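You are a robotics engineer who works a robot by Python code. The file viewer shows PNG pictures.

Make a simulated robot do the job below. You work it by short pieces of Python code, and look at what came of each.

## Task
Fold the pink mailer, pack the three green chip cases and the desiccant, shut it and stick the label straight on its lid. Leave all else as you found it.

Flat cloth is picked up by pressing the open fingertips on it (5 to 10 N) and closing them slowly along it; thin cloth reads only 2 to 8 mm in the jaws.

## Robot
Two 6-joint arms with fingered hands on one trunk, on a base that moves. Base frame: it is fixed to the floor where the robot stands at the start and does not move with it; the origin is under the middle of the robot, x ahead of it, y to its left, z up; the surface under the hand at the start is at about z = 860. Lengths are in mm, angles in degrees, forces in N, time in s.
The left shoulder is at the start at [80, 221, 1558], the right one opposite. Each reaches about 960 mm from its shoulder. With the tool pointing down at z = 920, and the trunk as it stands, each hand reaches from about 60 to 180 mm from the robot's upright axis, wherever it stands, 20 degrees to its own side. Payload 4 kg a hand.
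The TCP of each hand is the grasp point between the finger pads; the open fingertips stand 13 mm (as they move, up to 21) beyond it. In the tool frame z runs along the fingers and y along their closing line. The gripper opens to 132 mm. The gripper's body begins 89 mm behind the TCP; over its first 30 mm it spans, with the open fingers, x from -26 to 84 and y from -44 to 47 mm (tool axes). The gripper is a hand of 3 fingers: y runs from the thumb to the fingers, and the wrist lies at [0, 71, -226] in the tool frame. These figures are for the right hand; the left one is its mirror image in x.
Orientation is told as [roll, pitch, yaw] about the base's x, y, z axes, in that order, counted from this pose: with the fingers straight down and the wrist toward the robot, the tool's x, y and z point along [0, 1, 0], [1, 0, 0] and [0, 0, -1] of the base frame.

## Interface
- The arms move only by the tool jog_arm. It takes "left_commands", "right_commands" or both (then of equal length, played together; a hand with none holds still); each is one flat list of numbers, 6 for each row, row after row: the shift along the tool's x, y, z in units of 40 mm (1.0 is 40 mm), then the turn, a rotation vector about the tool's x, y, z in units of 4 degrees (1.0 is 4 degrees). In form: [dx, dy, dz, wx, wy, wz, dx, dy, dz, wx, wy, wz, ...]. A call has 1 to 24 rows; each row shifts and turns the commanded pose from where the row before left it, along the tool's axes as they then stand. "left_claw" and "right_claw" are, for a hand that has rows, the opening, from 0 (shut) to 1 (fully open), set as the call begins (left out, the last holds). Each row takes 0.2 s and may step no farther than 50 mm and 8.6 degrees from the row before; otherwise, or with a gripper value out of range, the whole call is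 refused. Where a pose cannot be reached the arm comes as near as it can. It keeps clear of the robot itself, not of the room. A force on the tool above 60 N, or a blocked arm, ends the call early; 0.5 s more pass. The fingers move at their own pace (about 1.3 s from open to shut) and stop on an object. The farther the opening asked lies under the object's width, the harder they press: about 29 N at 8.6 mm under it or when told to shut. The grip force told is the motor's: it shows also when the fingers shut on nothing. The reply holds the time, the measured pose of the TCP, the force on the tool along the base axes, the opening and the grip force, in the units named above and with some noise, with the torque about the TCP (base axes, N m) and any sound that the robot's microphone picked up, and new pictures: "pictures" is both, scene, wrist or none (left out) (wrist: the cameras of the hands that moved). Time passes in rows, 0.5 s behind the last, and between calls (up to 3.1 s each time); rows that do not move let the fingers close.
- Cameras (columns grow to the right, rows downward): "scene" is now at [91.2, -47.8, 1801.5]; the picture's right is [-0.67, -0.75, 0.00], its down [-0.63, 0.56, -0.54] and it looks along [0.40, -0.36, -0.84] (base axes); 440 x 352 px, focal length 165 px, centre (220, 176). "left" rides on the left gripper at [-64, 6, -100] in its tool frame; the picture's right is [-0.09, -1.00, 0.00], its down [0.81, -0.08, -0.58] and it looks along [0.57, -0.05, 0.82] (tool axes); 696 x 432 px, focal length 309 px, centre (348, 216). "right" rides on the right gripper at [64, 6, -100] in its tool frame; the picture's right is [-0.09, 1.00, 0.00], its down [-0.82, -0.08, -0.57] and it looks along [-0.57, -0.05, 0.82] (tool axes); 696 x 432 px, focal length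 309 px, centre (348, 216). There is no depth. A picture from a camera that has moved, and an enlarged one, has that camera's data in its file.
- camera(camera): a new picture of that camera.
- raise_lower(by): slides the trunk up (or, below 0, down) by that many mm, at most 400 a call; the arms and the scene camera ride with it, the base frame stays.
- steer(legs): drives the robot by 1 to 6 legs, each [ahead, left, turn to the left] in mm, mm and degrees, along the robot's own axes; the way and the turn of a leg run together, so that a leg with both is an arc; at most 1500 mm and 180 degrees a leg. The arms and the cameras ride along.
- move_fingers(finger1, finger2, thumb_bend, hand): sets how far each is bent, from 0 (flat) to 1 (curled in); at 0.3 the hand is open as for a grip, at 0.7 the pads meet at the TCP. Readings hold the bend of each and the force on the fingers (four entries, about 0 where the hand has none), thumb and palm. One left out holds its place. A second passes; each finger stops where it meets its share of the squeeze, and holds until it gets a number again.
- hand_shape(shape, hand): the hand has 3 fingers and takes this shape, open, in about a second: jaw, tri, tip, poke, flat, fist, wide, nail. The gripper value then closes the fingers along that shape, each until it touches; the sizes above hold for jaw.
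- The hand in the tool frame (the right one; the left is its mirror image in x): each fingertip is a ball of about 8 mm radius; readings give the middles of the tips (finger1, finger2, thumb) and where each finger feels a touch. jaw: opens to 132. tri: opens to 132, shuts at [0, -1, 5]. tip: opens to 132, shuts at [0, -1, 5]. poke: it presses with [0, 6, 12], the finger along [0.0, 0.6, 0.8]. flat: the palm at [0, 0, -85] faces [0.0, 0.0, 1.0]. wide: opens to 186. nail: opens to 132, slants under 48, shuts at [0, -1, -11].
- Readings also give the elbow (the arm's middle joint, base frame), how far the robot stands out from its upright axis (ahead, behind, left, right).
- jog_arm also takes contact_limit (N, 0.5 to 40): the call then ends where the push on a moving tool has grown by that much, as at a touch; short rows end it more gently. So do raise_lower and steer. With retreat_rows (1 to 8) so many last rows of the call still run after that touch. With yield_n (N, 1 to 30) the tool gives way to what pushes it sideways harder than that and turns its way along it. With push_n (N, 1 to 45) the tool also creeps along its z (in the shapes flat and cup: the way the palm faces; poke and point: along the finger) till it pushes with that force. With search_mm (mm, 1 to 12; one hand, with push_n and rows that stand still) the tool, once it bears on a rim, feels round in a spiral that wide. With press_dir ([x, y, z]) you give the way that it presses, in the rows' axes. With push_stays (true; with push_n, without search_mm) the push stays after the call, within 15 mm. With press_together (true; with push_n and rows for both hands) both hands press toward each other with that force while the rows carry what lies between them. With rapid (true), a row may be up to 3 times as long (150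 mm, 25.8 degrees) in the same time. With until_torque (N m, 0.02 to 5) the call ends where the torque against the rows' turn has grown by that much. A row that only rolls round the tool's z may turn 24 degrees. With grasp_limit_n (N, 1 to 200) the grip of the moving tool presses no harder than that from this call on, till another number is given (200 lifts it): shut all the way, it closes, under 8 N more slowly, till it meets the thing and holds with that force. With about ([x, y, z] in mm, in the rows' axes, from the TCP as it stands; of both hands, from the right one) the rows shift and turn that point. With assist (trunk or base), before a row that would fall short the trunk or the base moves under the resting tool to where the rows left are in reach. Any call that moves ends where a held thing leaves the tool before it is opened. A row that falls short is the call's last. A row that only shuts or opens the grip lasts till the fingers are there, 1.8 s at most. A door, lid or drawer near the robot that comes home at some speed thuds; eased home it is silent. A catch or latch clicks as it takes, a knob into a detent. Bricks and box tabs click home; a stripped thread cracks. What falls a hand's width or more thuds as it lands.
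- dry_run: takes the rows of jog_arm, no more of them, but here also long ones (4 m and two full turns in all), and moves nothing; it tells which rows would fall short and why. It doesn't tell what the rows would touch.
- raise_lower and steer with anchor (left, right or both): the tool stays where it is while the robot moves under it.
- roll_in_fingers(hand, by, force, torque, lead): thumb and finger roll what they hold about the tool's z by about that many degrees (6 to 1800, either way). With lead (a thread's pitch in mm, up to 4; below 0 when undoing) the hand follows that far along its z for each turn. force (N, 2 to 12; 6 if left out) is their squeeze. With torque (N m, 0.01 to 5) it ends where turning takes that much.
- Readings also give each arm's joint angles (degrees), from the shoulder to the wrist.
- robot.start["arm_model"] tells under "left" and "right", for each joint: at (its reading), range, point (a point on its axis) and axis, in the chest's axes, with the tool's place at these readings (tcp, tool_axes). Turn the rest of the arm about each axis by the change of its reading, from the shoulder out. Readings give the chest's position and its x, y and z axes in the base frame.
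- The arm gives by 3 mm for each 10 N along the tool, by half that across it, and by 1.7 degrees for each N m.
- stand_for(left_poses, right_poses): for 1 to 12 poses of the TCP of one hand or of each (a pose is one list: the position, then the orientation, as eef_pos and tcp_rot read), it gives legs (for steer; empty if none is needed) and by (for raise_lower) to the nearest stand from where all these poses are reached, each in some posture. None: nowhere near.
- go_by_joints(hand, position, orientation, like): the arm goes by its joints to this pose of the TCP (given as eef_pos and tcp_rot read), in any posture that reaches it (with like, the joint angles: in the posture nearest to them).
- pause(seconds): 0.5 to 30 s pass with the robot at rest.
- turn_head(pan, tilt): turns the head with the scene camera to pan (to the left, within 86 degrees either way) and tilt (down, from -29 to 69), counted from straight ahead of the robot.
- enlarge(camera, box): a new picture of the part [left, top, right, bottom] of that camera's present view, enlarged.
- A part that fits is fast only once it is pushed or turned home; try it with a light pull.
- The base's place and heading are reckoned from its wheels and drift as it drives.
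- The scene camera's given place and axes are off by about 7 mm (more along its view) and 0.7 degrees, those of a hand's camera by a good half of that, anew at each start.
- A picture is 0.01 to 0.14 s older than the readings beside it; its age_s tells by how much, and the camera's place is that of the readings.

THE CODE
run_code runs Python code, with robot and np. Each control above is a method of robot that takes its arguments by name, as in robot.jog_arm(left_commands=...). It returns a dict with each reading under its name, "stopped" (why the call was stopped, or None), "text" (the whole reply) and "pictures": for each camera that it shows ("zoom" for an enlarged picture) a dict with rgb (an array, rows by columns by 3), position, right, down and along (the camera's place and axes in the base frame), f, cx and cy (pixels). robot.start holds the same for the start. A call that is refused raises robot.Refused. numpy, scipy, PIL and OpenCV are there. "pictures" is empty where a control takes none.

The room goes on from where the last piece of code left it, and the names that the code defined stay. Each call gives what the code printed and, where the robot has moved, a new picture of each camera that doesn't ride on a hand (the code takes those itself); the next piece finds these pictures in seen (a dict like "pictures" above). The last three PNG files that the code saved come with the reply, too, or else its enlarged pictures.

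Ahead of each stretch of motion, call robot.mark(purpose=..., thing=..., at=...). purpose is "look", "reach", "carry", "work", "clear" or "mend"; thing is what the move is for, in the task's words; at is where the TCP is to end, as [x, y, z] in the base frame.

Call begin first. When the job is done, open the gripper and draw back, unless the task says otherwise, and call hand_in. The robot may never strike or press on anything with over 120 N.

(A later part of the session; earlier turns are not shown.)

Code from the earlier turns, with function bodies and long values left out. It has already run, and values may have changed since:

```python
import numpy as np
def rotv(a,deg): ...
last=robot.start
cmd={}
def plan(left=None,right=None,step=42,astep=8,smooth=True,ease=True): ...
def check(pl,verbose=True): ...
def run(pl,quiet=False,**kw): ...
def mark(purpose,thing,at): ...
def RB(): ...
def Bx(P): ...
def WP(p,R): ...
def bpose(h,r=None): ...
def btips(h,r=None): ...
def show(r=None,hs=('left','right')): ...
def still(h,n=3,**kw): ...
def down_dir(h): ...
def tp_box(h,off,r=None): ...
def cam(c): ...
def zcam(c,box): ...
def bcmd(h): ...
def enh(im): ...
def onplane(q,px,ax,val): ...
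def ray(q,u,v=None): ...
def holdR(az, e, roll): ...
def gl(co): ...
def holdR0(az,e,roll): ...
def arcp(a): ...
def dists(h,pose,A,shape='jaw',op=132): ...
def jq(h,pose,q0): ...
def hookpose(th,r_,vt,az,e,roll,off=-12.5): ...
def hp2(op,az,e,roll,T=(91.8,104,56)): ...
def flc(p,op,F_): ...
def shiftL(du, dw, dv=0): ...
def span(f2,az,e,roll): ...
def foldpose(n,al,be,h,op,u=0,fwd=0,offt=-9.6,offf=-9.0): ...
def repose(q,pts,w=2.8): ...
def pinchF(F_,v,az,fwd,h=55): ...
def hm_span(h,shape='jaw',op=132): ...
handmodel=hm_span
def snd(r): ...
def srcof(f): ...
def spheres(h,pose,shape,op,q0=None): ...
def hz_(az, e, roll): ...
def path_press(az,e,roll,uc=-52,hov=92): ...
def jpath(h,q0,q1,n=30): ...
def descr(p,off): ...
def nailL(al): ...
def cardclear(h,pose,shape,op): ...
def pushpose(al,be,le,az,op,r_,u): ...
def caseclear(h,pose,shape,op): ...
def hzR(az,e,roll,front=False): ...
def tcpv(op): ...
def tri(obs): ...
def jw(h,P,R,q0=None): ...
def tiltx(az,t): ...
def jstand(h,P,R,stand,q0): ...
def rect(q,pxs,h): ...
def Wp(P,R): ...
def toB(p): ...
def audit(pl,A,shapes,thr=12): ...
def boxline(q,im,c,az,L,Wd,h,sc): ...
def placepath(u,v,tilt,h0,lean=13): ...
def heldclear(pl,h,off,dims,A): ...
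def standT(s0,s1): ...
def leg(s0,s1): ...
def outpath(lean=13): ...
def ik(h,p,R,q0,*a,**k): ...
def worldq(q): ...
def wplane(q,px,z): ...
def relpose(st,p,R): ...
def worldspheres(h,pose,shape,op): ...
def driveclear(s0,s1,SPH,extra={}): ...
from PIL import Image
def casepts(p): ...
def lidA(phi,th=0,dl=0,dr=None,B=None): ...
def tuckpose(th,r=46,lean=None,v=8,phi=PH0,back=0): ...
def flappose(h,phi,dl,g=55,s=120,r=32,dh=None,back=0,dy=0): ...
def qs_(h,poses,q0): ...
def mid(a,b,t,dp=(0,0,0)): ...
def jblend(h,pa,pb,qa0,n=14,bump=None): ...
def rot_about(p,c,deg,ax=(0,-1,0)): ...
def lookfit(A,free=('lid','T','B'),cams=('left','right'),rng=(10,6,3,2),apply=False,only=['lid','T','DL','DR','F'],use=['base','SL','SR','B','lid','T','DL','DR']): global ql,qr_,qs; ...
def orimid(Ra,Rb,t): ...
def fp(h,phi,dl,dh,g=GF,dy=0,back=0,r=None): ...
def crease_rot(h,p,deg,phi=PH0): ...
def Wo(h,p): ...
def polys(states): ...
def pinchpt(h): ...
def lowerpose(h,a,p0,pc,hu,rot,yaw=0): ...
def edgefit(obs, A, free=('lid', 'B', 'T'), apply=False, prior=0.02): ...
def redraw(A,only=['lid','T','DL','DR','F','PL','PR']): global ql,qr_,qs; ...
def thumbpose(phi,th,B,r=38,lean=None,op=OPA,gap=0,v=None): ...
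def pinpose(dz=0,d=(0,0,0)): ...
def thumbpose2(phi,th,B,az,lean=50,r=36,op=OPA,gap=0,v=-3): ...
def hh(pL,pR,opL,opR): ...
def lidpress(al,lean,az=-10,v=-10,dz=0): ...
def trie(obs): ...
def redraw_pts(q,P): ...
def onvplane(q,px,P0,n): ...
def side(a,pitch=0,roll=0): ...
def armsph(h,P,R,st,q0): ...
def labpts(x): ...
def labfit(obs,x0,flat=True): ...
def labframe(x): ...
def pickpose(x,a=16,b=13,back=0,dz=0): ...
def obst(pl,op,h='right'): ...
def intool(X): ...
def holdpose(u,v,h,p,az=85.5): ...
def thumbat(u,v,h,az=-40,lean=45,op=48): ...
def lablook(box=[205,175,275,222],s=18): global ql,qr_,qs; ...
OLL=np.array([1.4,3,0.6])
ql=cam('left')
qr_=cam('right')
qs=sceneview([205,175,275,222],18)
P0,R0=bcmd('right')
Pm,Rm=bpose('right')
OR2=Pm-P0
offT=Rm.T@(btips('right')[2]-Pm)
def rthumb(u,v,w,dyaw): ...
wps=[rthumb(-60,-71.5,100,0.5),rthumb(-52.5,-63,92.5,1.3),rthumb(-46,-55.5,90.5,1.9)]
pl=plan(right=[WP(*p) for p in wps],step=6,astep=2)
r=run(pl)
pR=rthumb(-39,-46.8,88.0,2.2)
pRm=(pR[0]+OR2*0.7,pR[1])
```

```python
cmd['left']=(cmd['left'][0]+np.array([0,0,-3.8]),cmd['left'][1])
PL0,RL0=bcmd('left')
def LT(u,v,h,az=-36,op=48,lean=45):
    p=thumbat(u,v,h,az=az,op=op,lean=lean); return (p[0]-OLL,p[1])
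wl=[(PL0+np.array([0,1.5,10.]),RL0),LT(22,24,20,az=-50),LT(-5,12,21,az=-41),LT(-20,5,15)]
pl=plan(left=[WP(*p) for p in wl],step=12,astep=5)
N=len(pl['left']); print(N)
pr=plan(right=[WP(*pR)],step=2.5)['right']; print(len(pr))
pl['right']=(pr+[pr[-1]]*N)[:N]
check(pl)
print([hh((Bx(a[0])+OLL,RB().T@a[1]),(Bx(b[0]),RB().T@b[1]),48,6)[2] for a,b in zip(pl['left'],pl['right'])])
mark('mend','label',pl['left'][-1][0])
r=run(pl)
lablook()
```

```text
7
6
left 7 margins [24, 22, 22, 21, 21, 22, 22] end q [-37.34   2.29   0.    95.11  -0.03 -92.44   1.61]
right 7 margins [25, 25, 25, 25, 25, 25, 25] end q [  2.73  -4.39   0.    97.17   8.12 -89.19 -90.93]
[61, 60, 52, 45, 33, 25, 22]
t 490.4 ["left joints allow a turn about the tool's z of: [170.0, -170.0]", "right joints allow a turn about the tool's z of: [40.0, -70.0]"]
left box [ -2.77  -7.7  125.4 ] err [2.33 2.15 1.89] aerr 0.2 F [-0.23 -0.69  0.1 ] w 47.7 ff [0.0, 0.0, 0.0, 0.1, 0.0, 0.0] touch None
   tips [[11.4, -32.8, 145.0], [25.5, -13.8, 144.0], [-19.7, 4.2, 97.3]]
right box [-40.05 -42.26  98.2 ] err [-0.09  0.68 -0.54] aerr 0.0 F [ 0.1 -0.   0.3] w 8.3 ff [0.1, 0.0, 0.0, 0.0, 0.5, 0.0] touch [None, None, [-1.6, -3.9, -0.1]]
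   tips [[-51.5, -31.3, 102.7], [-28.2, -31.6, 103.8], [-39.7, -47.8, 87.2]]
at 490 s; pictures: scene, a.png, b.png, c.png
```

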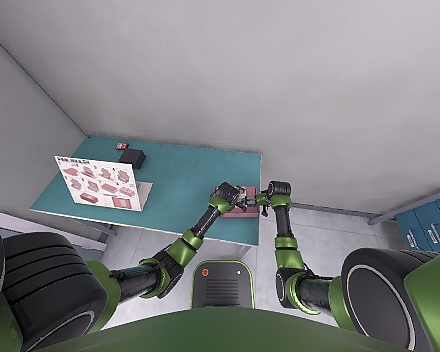

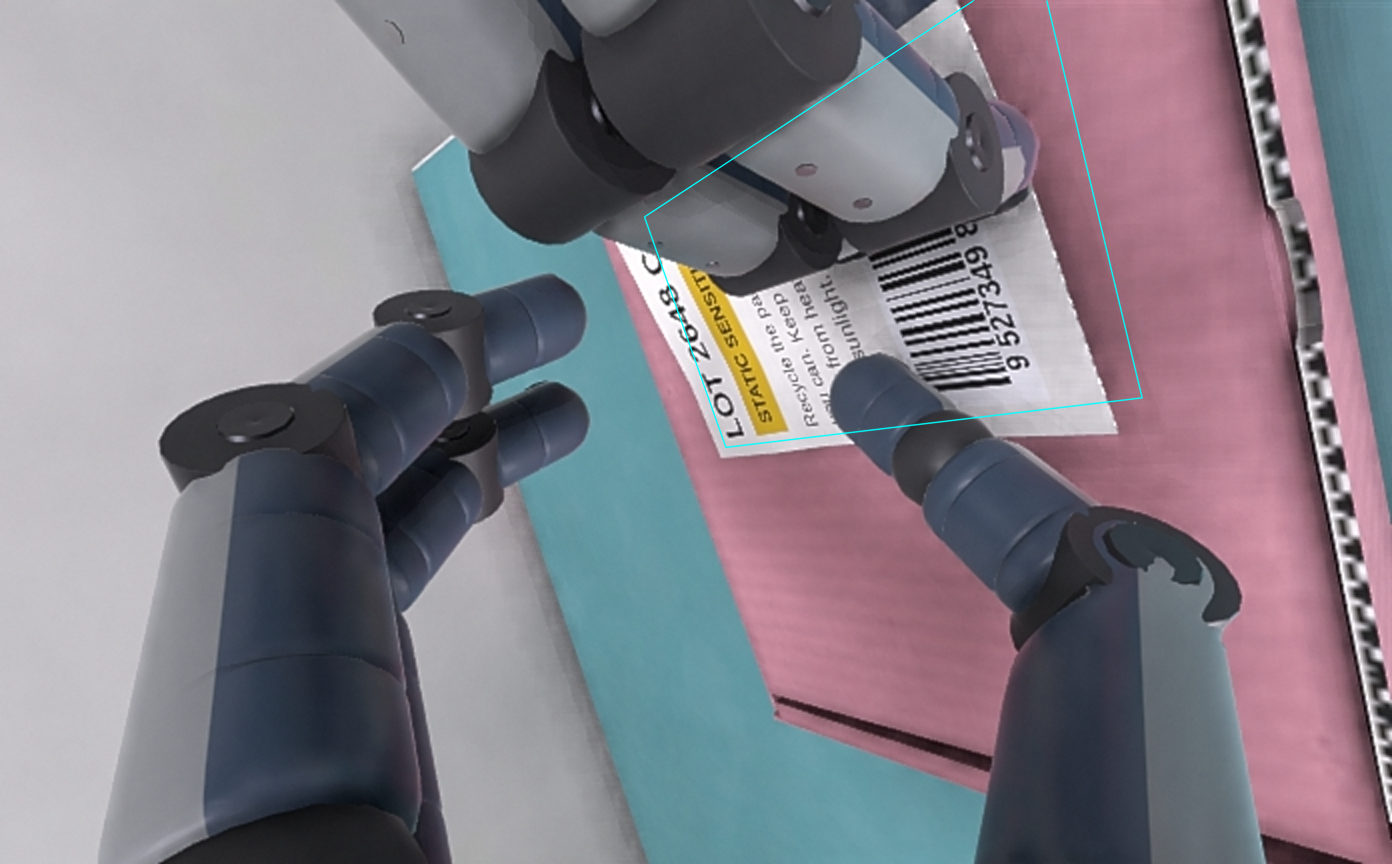

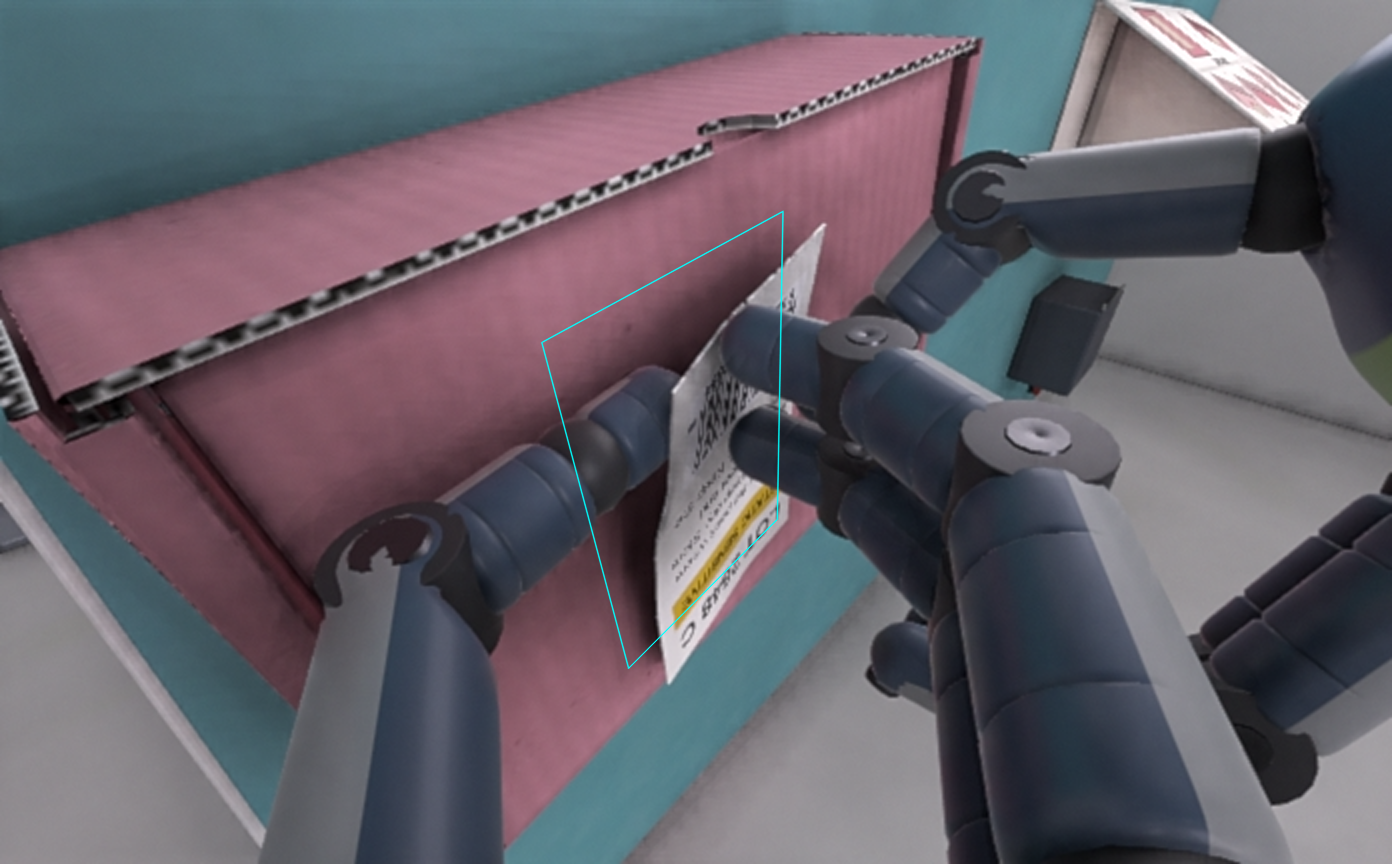

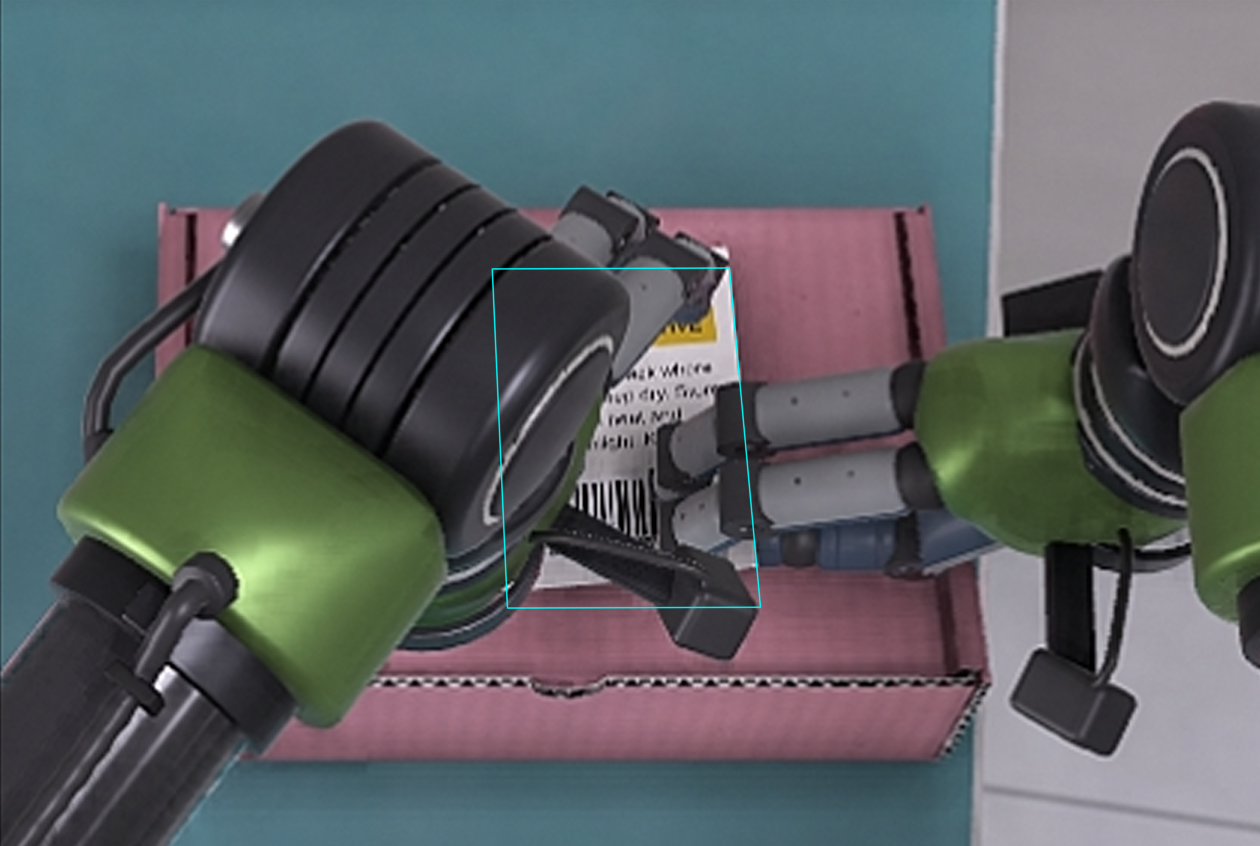

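```python
print('FL',trie([(ql,(558.5,217)),(qr_,(412,112))]))
print('BL',[onplane(ql,(360.5,229),2,w).round(1) for w in (75,77,79)])
print('BR',trie([(qr_,(334,342.5)),(qs,(727,246))]))
print('FR',trie([(qr_,(336.5,195)),(qs,(757,567))]))
print('lid back-left corner by left cam',onplane(ql,(387.5,358),2,74), 'gap mid',onplane(ql,(440,365),2,74),onplane(ql,(670,427),2,74))
print('back edge',onplane(ql,(305,125),2,74),onplane(ql,(380,335),2,74))
print('scene corners',onplane(qs,(159,205),2,74),onplane(qs,(930,205),2,74),onplane(qs,(991,680),2,74))
```

```text
FL (array([-55.1,  20.5,  84.8]), [0.1, 0.1])
BL [array([60.7, 20.9, 75. ]), array([58.3, 20.2, 77. ]), array([55.9, 19.6, 79. ])]
BR (array([ 57.7, -55.5,  87.6]), [0.9, 0.9])
FR (array([-55.6, -53.9, 103.2]), [0.1, 0.1])
lid back-left corner by left cam [ 83.31 127.26  74.  ] gap mid [ 32.61 117.25  74.  ] [-70.69 111.26  74.  ]
back edge [ 80.27 -55.85  74.  ] [ 82.2  106.68  74.  ]
scene corners [ 81.17 125.27  74.  ] [  80.08 -125.81   74.  ] [ -79.83 -125.13   74.  ]
at 490 s; pictures: none, as the robot has not moved
```

```python
mark('work','label',cmd['left'][0]+np.array([0,0,-14.]))
r=still('left',11,push_n=10,press_dir=down_dir('left'),push_stays=True)
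show(r); print(r['stopped'])
print('contact',tp_box('left',r['left_touch'][2]) if r['left_touch'] and r['left_touch'][2] else None)
lablook()
```

```text
t 493.2 ["left joints allow a turn about the tool's z of: [170.0, -160.0]"]
left box [ -2.65  -7.3  108.  ] err [  2.45   2.54 -15.51] aerr 0.1 F [-1.06  0.57  5.58] w 46.4 ff [0.0, 0.0, 0.1, 0.1, 13.4, 0.0] touch [None, None, [3.8, -32.6, 13.0]]
   tips [[11.5, -32.5, 127.6], [25.7, -13.4, 126.6], [-18.2, 4.2, 84.5]]
right box [-40.43 -41.74  98.3 ] err [-0.47  1.2  -0.44] aerr 0.1 F [ 0.29  0.28 -0.09] w 8.3 ff [0.0, 0.1, 0.0, 0.1, 0.4, 0.1] touch [None, None, [-1.2, -4.5, 1.1]]
   tips [[-51.8, -30.7, 102.8], [-28.6, -31.1, 103.9], [-40.1, -47.3, 87.3]]
None
contact [-11.68   3.85  75.75]
at 493 s; pictures: scene, a.png, b.png, c.png
```

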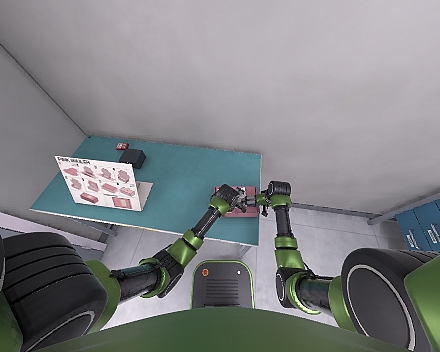

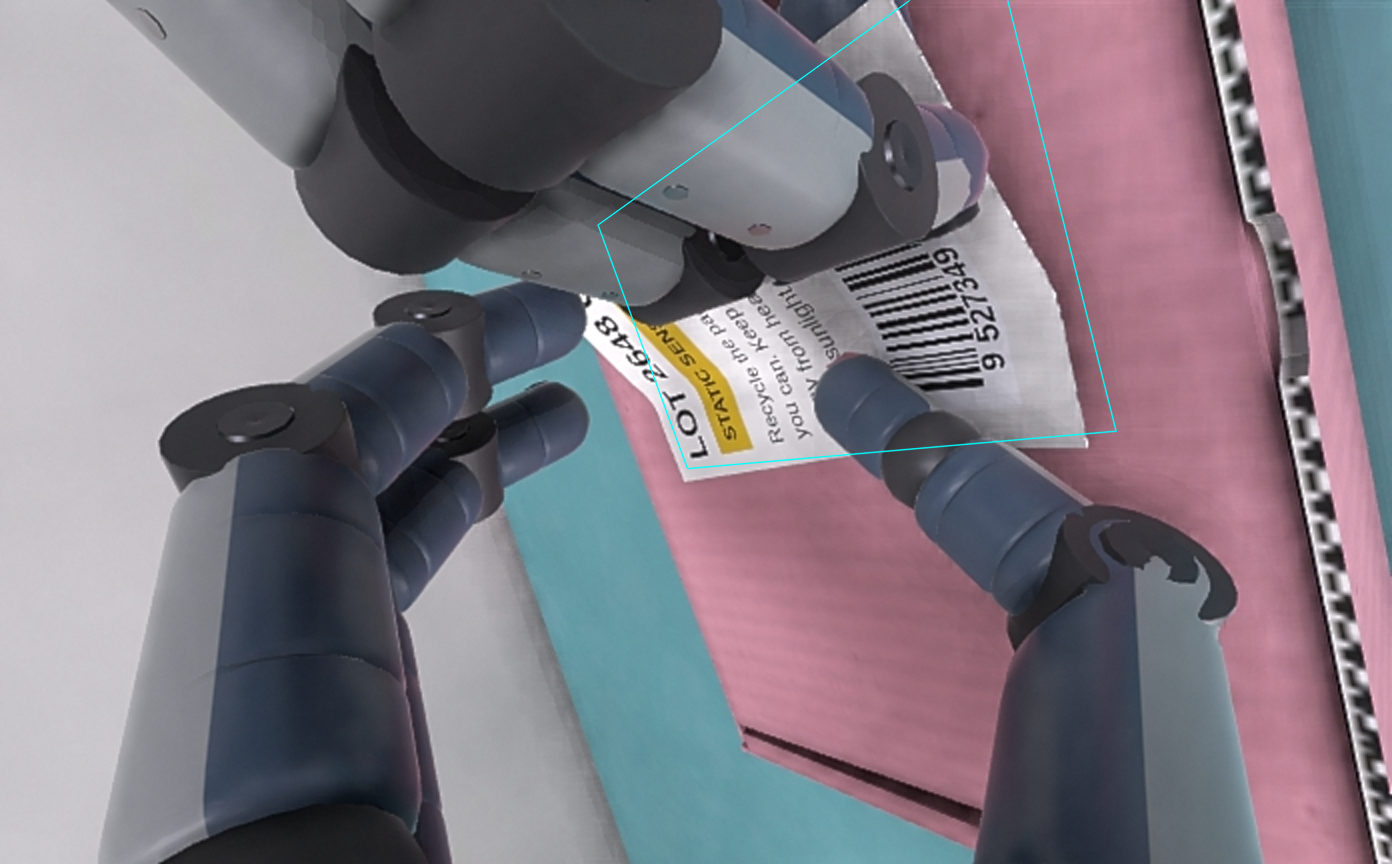

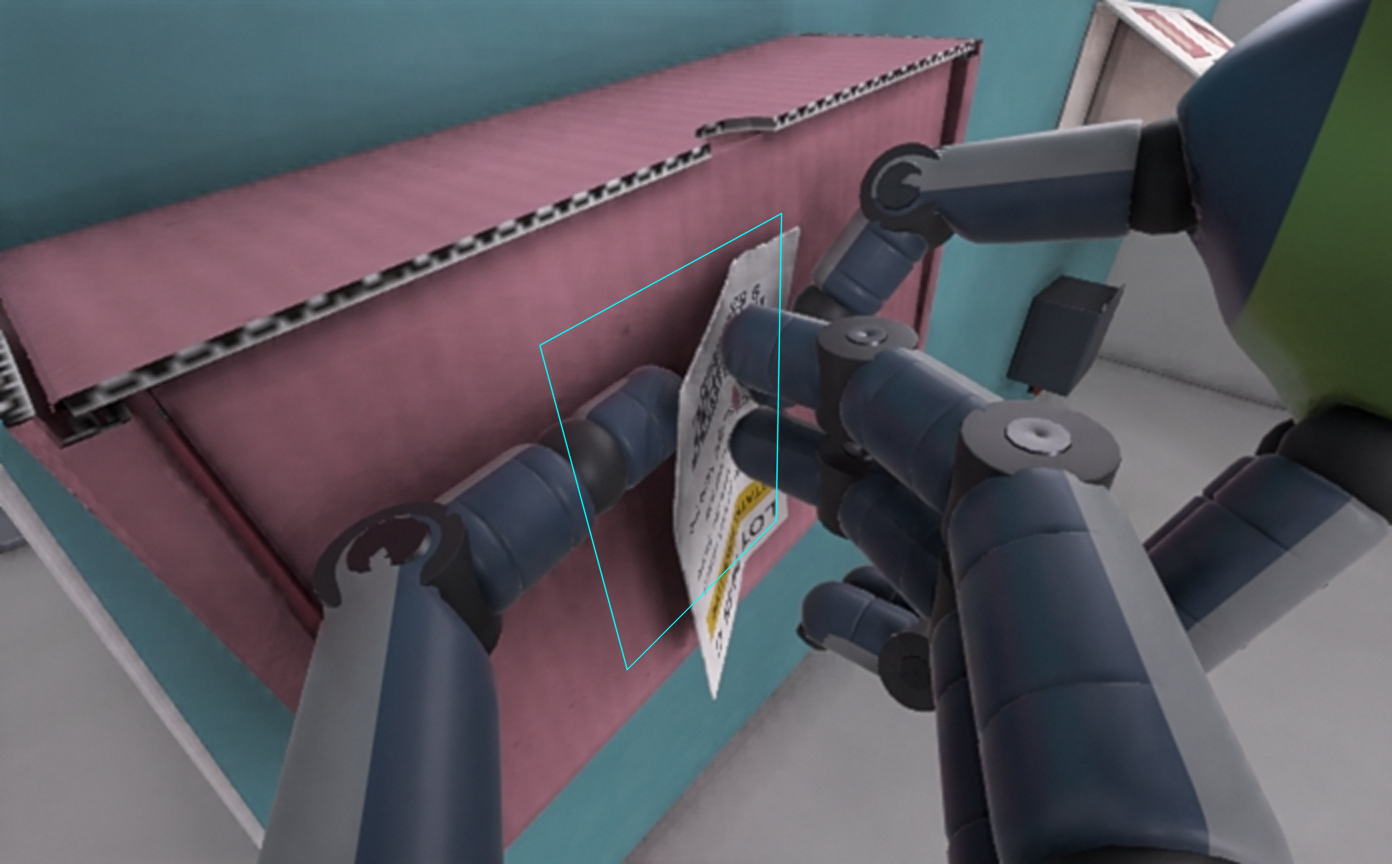

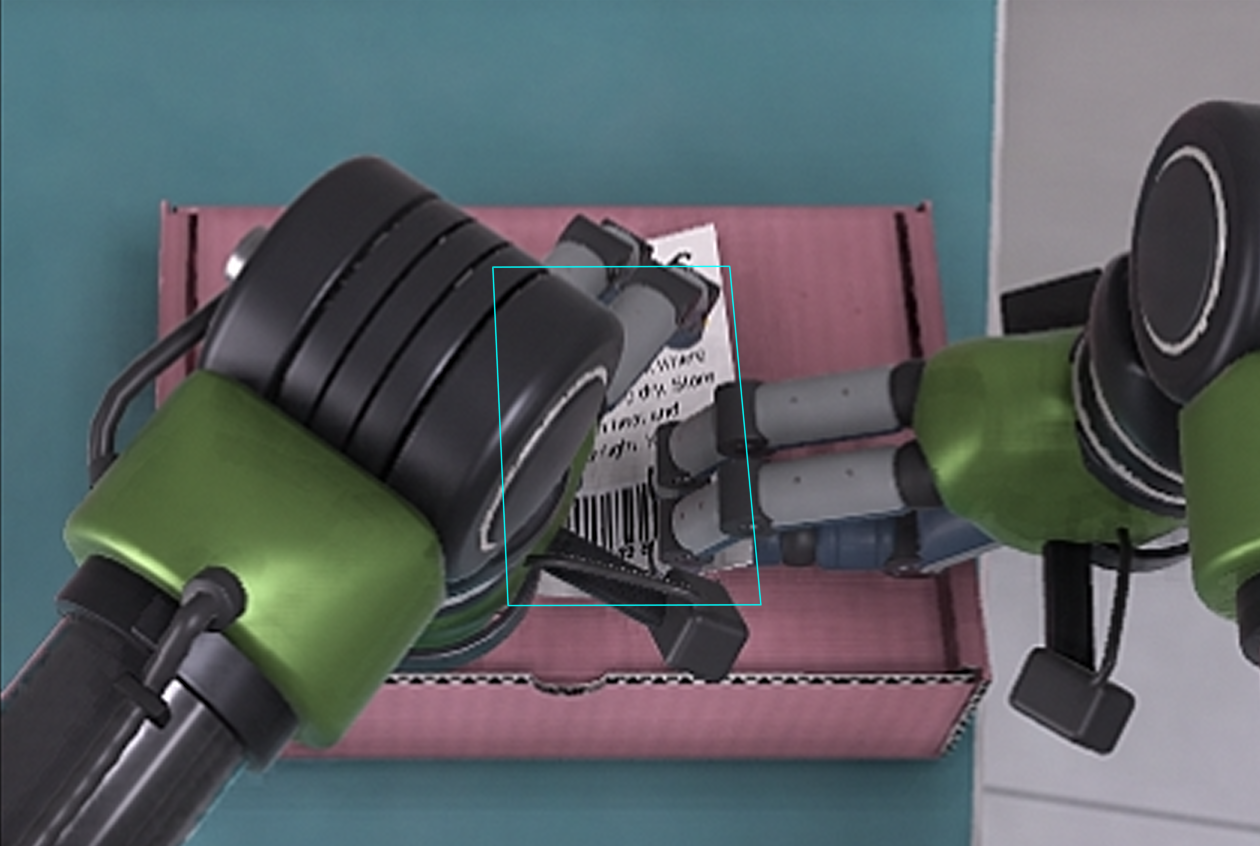

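```python
P0,R0=bcmd('right'); d=np.array([-0.49,-0.87,0.03])
pl={'right':[WP(P0+d*s,R0) for s in (2,5,9,13,17,21,25,29)]}
mark('clear','label',pl['right'][-1][0])
r=run(pl,contact_limit=4); show(r,['left']); print(r['left_force'],r['right_force'])
lablook()
```

```text
STOP stopped in row 3 (right hand): the force on the tool changed by as much as was asked; the commanded pose now lies on the row's line, as far along as the tool got
t 494.4 ["right joints allow a turn about the tool's z of: [40.0, -70.0]", "stopped in row 3 (right hand): the force on the tool changed by as much as was asked; the commanded pose now lies on the row's line, as far along as the tool got"]
right box [-41.34 -44.41  99.3 ] err [0. 0. 0.] aerr 0.0 F [-0.82 -0.47  0.1 ] w 6.9 ff [0.0, 0.0, 0.0, 0.1, 0.4, 0.0] touch [None, None, [-0.7, -3.0, 2.5]]
   tips [[-52.8, -33.4, 103.8], [-29.5, -33.7, 104.9], [-40.2, -49.7, 88.0]]
t 494.4 ["right joints allow a turn about the tool's z of: [40.0, -70.0]", "stopped in row 3 (right hand): the force on the tool changed by as much as was asked; the commanded pose now lies on the row's line, as far along as the tool got"]
left box [ -0.43  -9.2  110.1 ] err [  4.67   0.65 -13.41] aerr 0.3 F [ 1.59 -0.27 12.4 ] w 47.1 ff [0.0, 0.0, 0.1, 0.0, 12.0, 0.0] touch [None, None, [4.1, -36.3, 15.6]]
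   tips [[13.8, -34.3, 129.7], [27.9, -15.2, 128.7], [-16.7, 2.5, 84.2]]
[1.6, -0.2, 12.4] [-0.8, -0.5, 0.1]
at 494 s; pictures: scene, a.png, b.png, c.png
```

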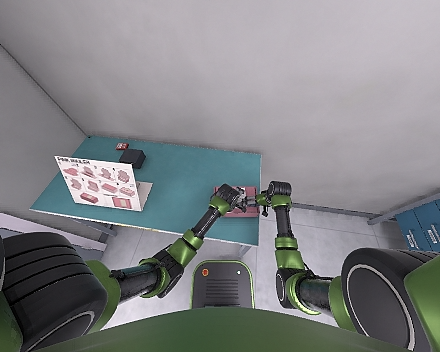

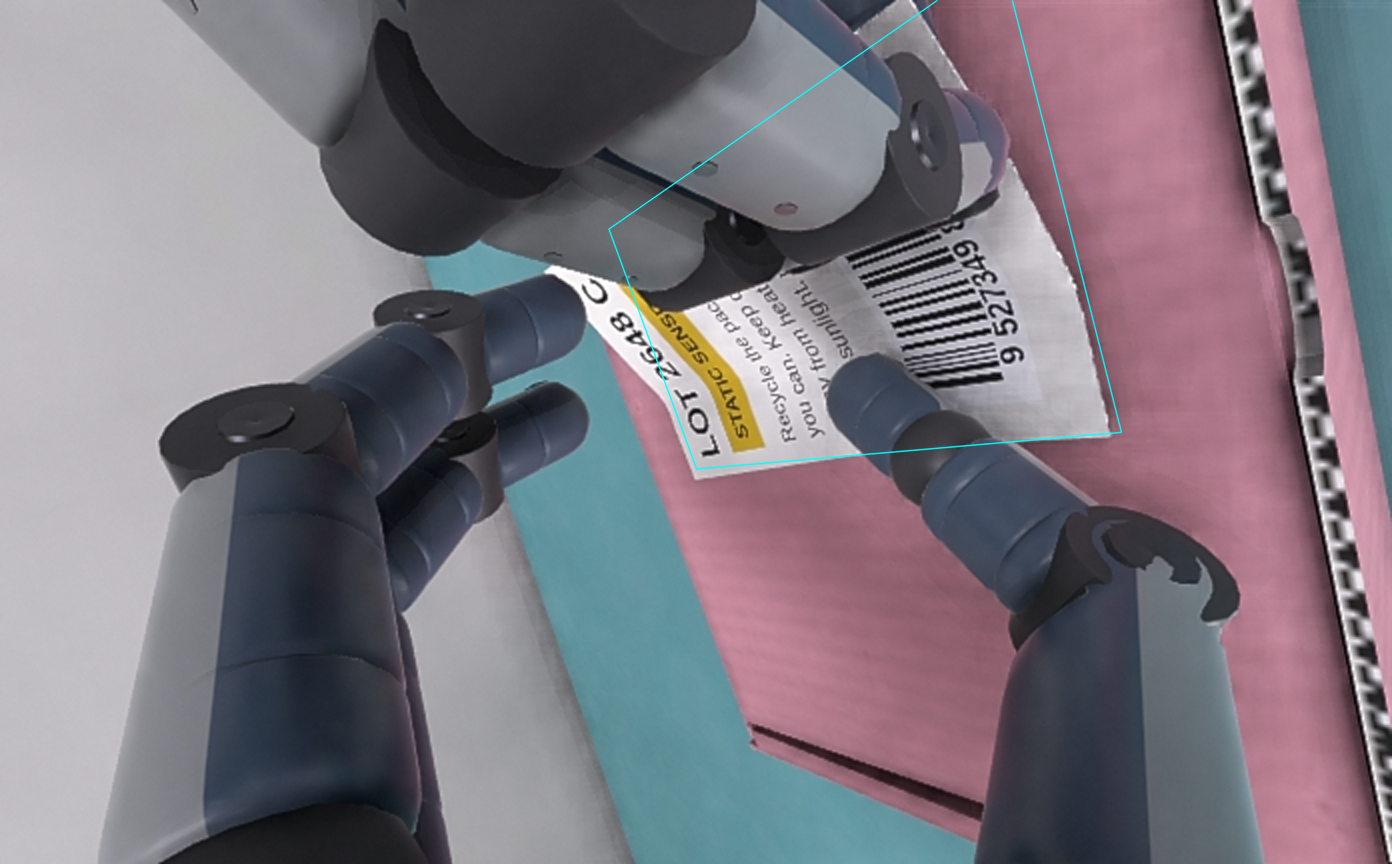

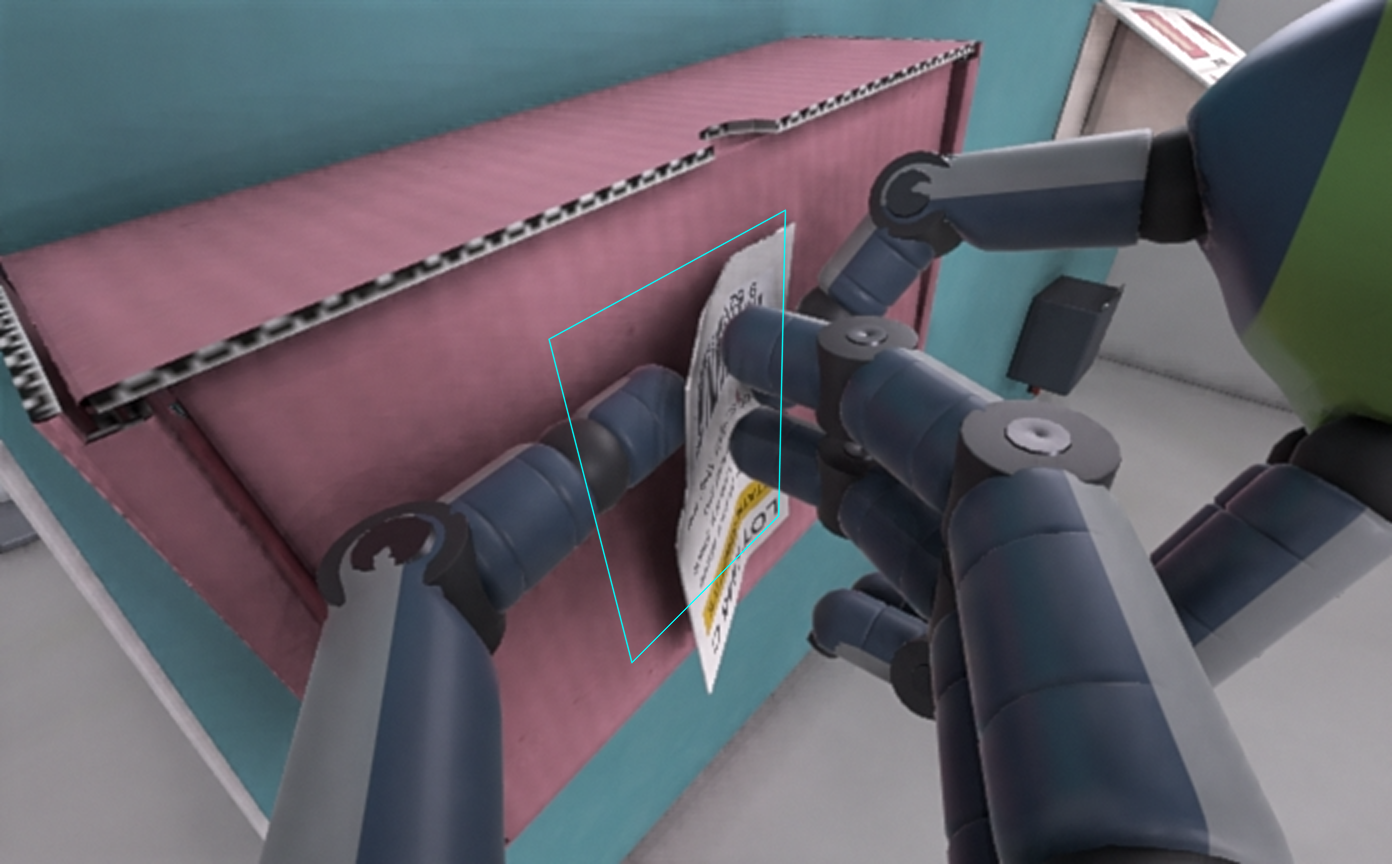

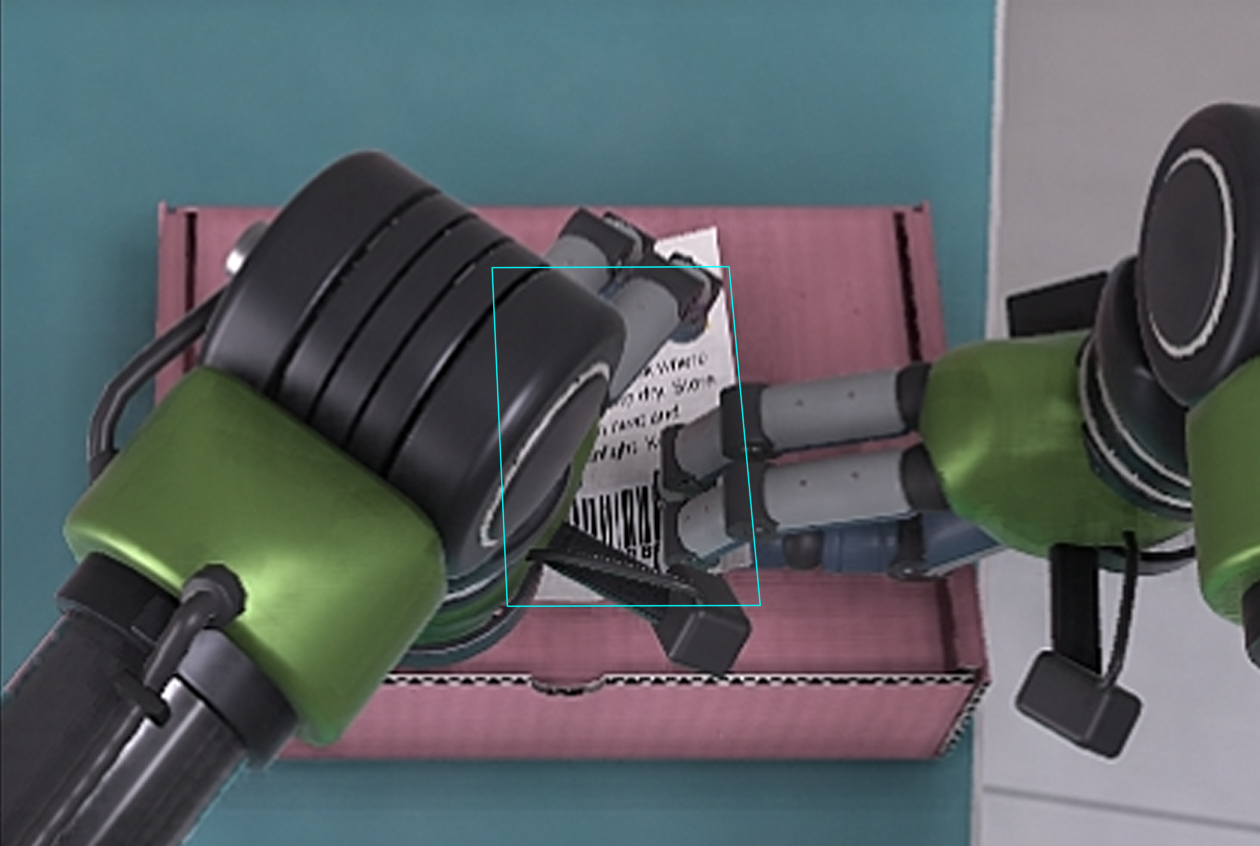

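```python
nm,C,rad=handmodel('right','jaw',6)
for n_,c_,r_ in zip(nm,C,rad):
    if n_.startswith('t'): print(n_,c_.round(1),r_)
PRm,RRm=bpose('right'); th=btips('right')[2]; PLm=bpose('left')
for dp in (0,10,20,30,40,50):
  for back in (0,6,25):
    Rz=rotv([1,0,0],-dp); p=(th+Rz@(PRm-th)+np.array([-0.3,-1,0])*back,Rz@RRm)
    print(dp,back,hh(PLm,p,47,6),end=' | ')
  print()
z1=zcam('right',[270,150,390,290]); Image.fromarray(z1['rgb']).resize((1392,864)).save('a.png')
```

```text
th [  0. -27. -92.] 12.0
th [  0.  -32.3 -74.1] 11.666666666666666
th [  0.  -37.5 -56.2] 11.333333333333332
th [  0.  -42.8 -38.4] 11.0
th [  0.  -37.2 -30. ] 10.5
th [  0.  -31.6 -21.6] 10.0
th [  0.  -26.  -13.2] 9.5
th [  0.  -21.   -7.5] 9.166666666666668
th [  0.  -16.   -1.7] 8.833333333333332
thtip [  0. -11.   4.] 8.5
0 0 ('f1', 'f2', 22, 25, 25) | 0 6 ('f1', 'f2', 26, 25, 25) | 0 25 ('cam', 'f1', 37, 25, 25) | 
10 0 ('f1', 'f2', 16, 25, 23) | 10 6 ('f1', 'f2', 20, 25, 23) | 10 25 ('cam', 'f1', 29, 25, 23) | 
20 0 ('f1', 'f2', 14, 25, 19) | 20 6 ('cam', 'f1', 16, 25, 20) | 20 25 ('cam', 'f1', 24, 25, 20) | 
30 0 ('arm', 'arm', -7, 25, 15) | 30 6 ('arm', 'arm', -2, 25, 16) | 30 25 ('arm', 'arm', 14, 25, 17) | 
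40 0 ('arm', 'arm', -47, 25, 11) | 40 6 ('arm', 'arm', -42, 25, 12) | 40 25 ('arm', 'arm', -26, 25, 13) | 
50 0 ('arm', 'arm', -76, 25, 7) | 50 6 ('arm', 'arm', -74, 25, 7) | 50 25 ('arm', 'arm', -64, 25, 9) |
at 494 s; pictures: a.png
```

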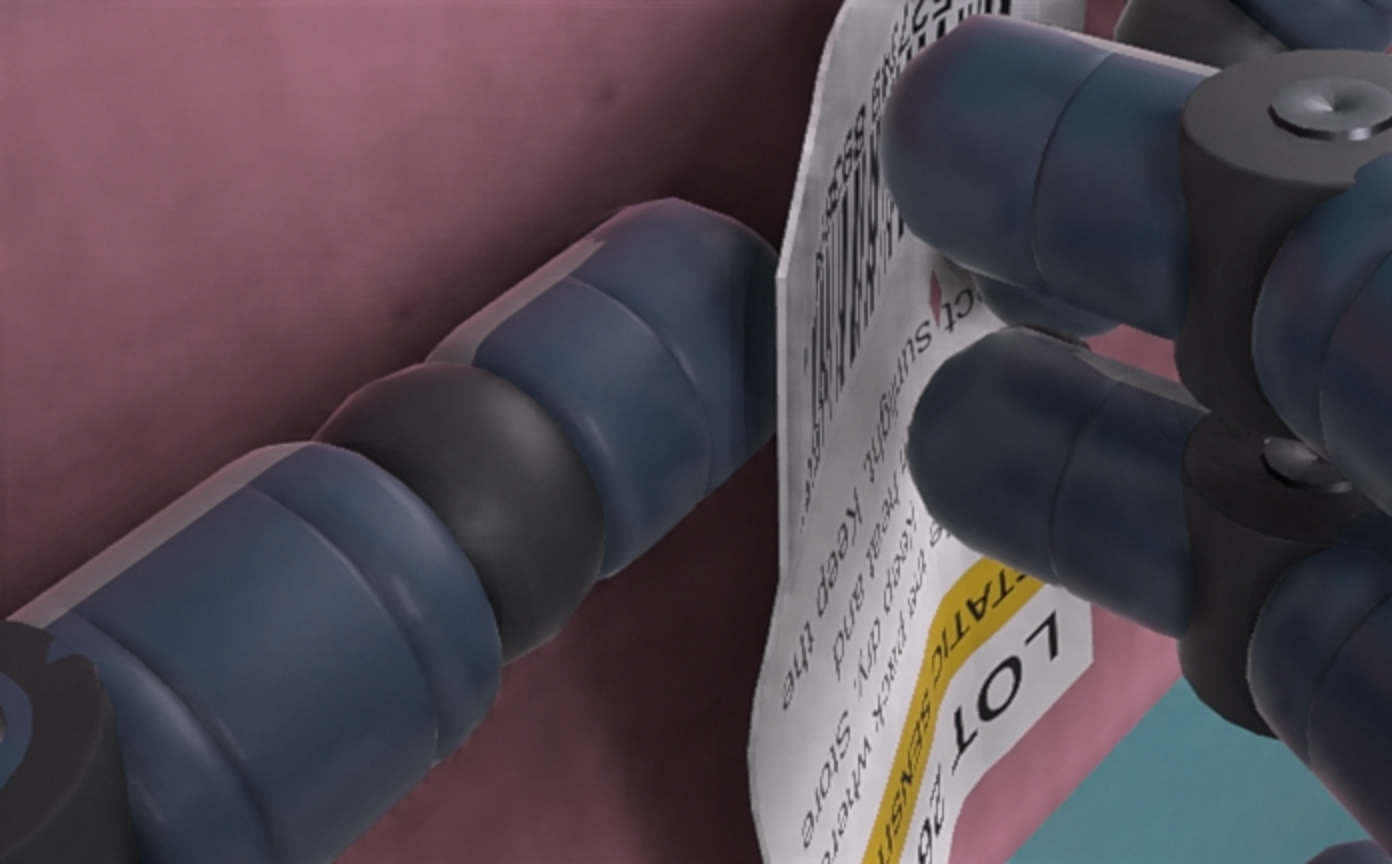

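```python
print('FR before',trie([(qr_,(343,190)),(qs,(751,567))]),'thumb',btips('right')[2])
P0,R0=bcmd('right'); th=btips('right')[2]
seq=[]
for dp in np.linspace(0,18,10)[1:]:
    Rz=rotv([1,0,0],-dp); seq.append(WP(th+Rz@(P0-th),Rz@R0))
pl={'right':seq}; check(pl)
d=np.array([-0.47,-0.88,0.0]); pd=[float(x) for x in R0.T@d]; print(pd)
mark('clear','label',seq[-1][0]+RB()@d*20)
r=run(pl,push_n=5.5,press_dir=pd); show(r,['left']); print(r['left_force'],r['right_force'])
lablook()
```

```text
FR before (array([-56.1, -52.2, 103.3]), [0.1, 0.1]) thumb [-40.18 -49.71  87.96]
right 9 margins [25, 24, 24, 23, 23, 22, 22, 21, 20] end q [ -8.56  -4.03   0.   101.01 -10.55 -94.32 -81.47]
[0.4344316708809054, -0.5769827846521681, -0.6882296052558728]
t 496.8 ["right joints allow a turn about the tool's z of: [30.0, -80.0]"]
right box [-45.93 -51.02  98.5 ] err [-4.58 -9.86  1.39] aerr 0.3 F [-0.22 -0.49 -0.1 ] w 9.5 ff [0.0, 0.1, 0.0, 0.0, 0.1, 0.0] touch None
   tips [[-59.0, -38.0, 99.4], [-33.8, -38.2, 100.7], [-44.9, -59.5, 89.4]]
t 496.8 ["right joints allow a turn about the tool's z of: [30.0, -80.0]"]
left box [ -0.53  -9.29 110.5 ] err [  4.57   0.55 -13.01] aerr 0.4 F [ 2.43 -1.8   8.  ] w 48.6 ff [0.1, 0.1, 0.1, 0.0, 8.7, 0.1] touch [None, None, [5.0, -37.1, 14.5]]
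   tips [[13.7, -34.4, 130.2], [27.7, -15.3, 129.2], [-18.3, 3.6, 83.4]]
[2.5, -1.7, 8.0] [-0.2, -0.5, -0.1]
at 497 s; pictures: scene, a.png, b.png, c.png
```

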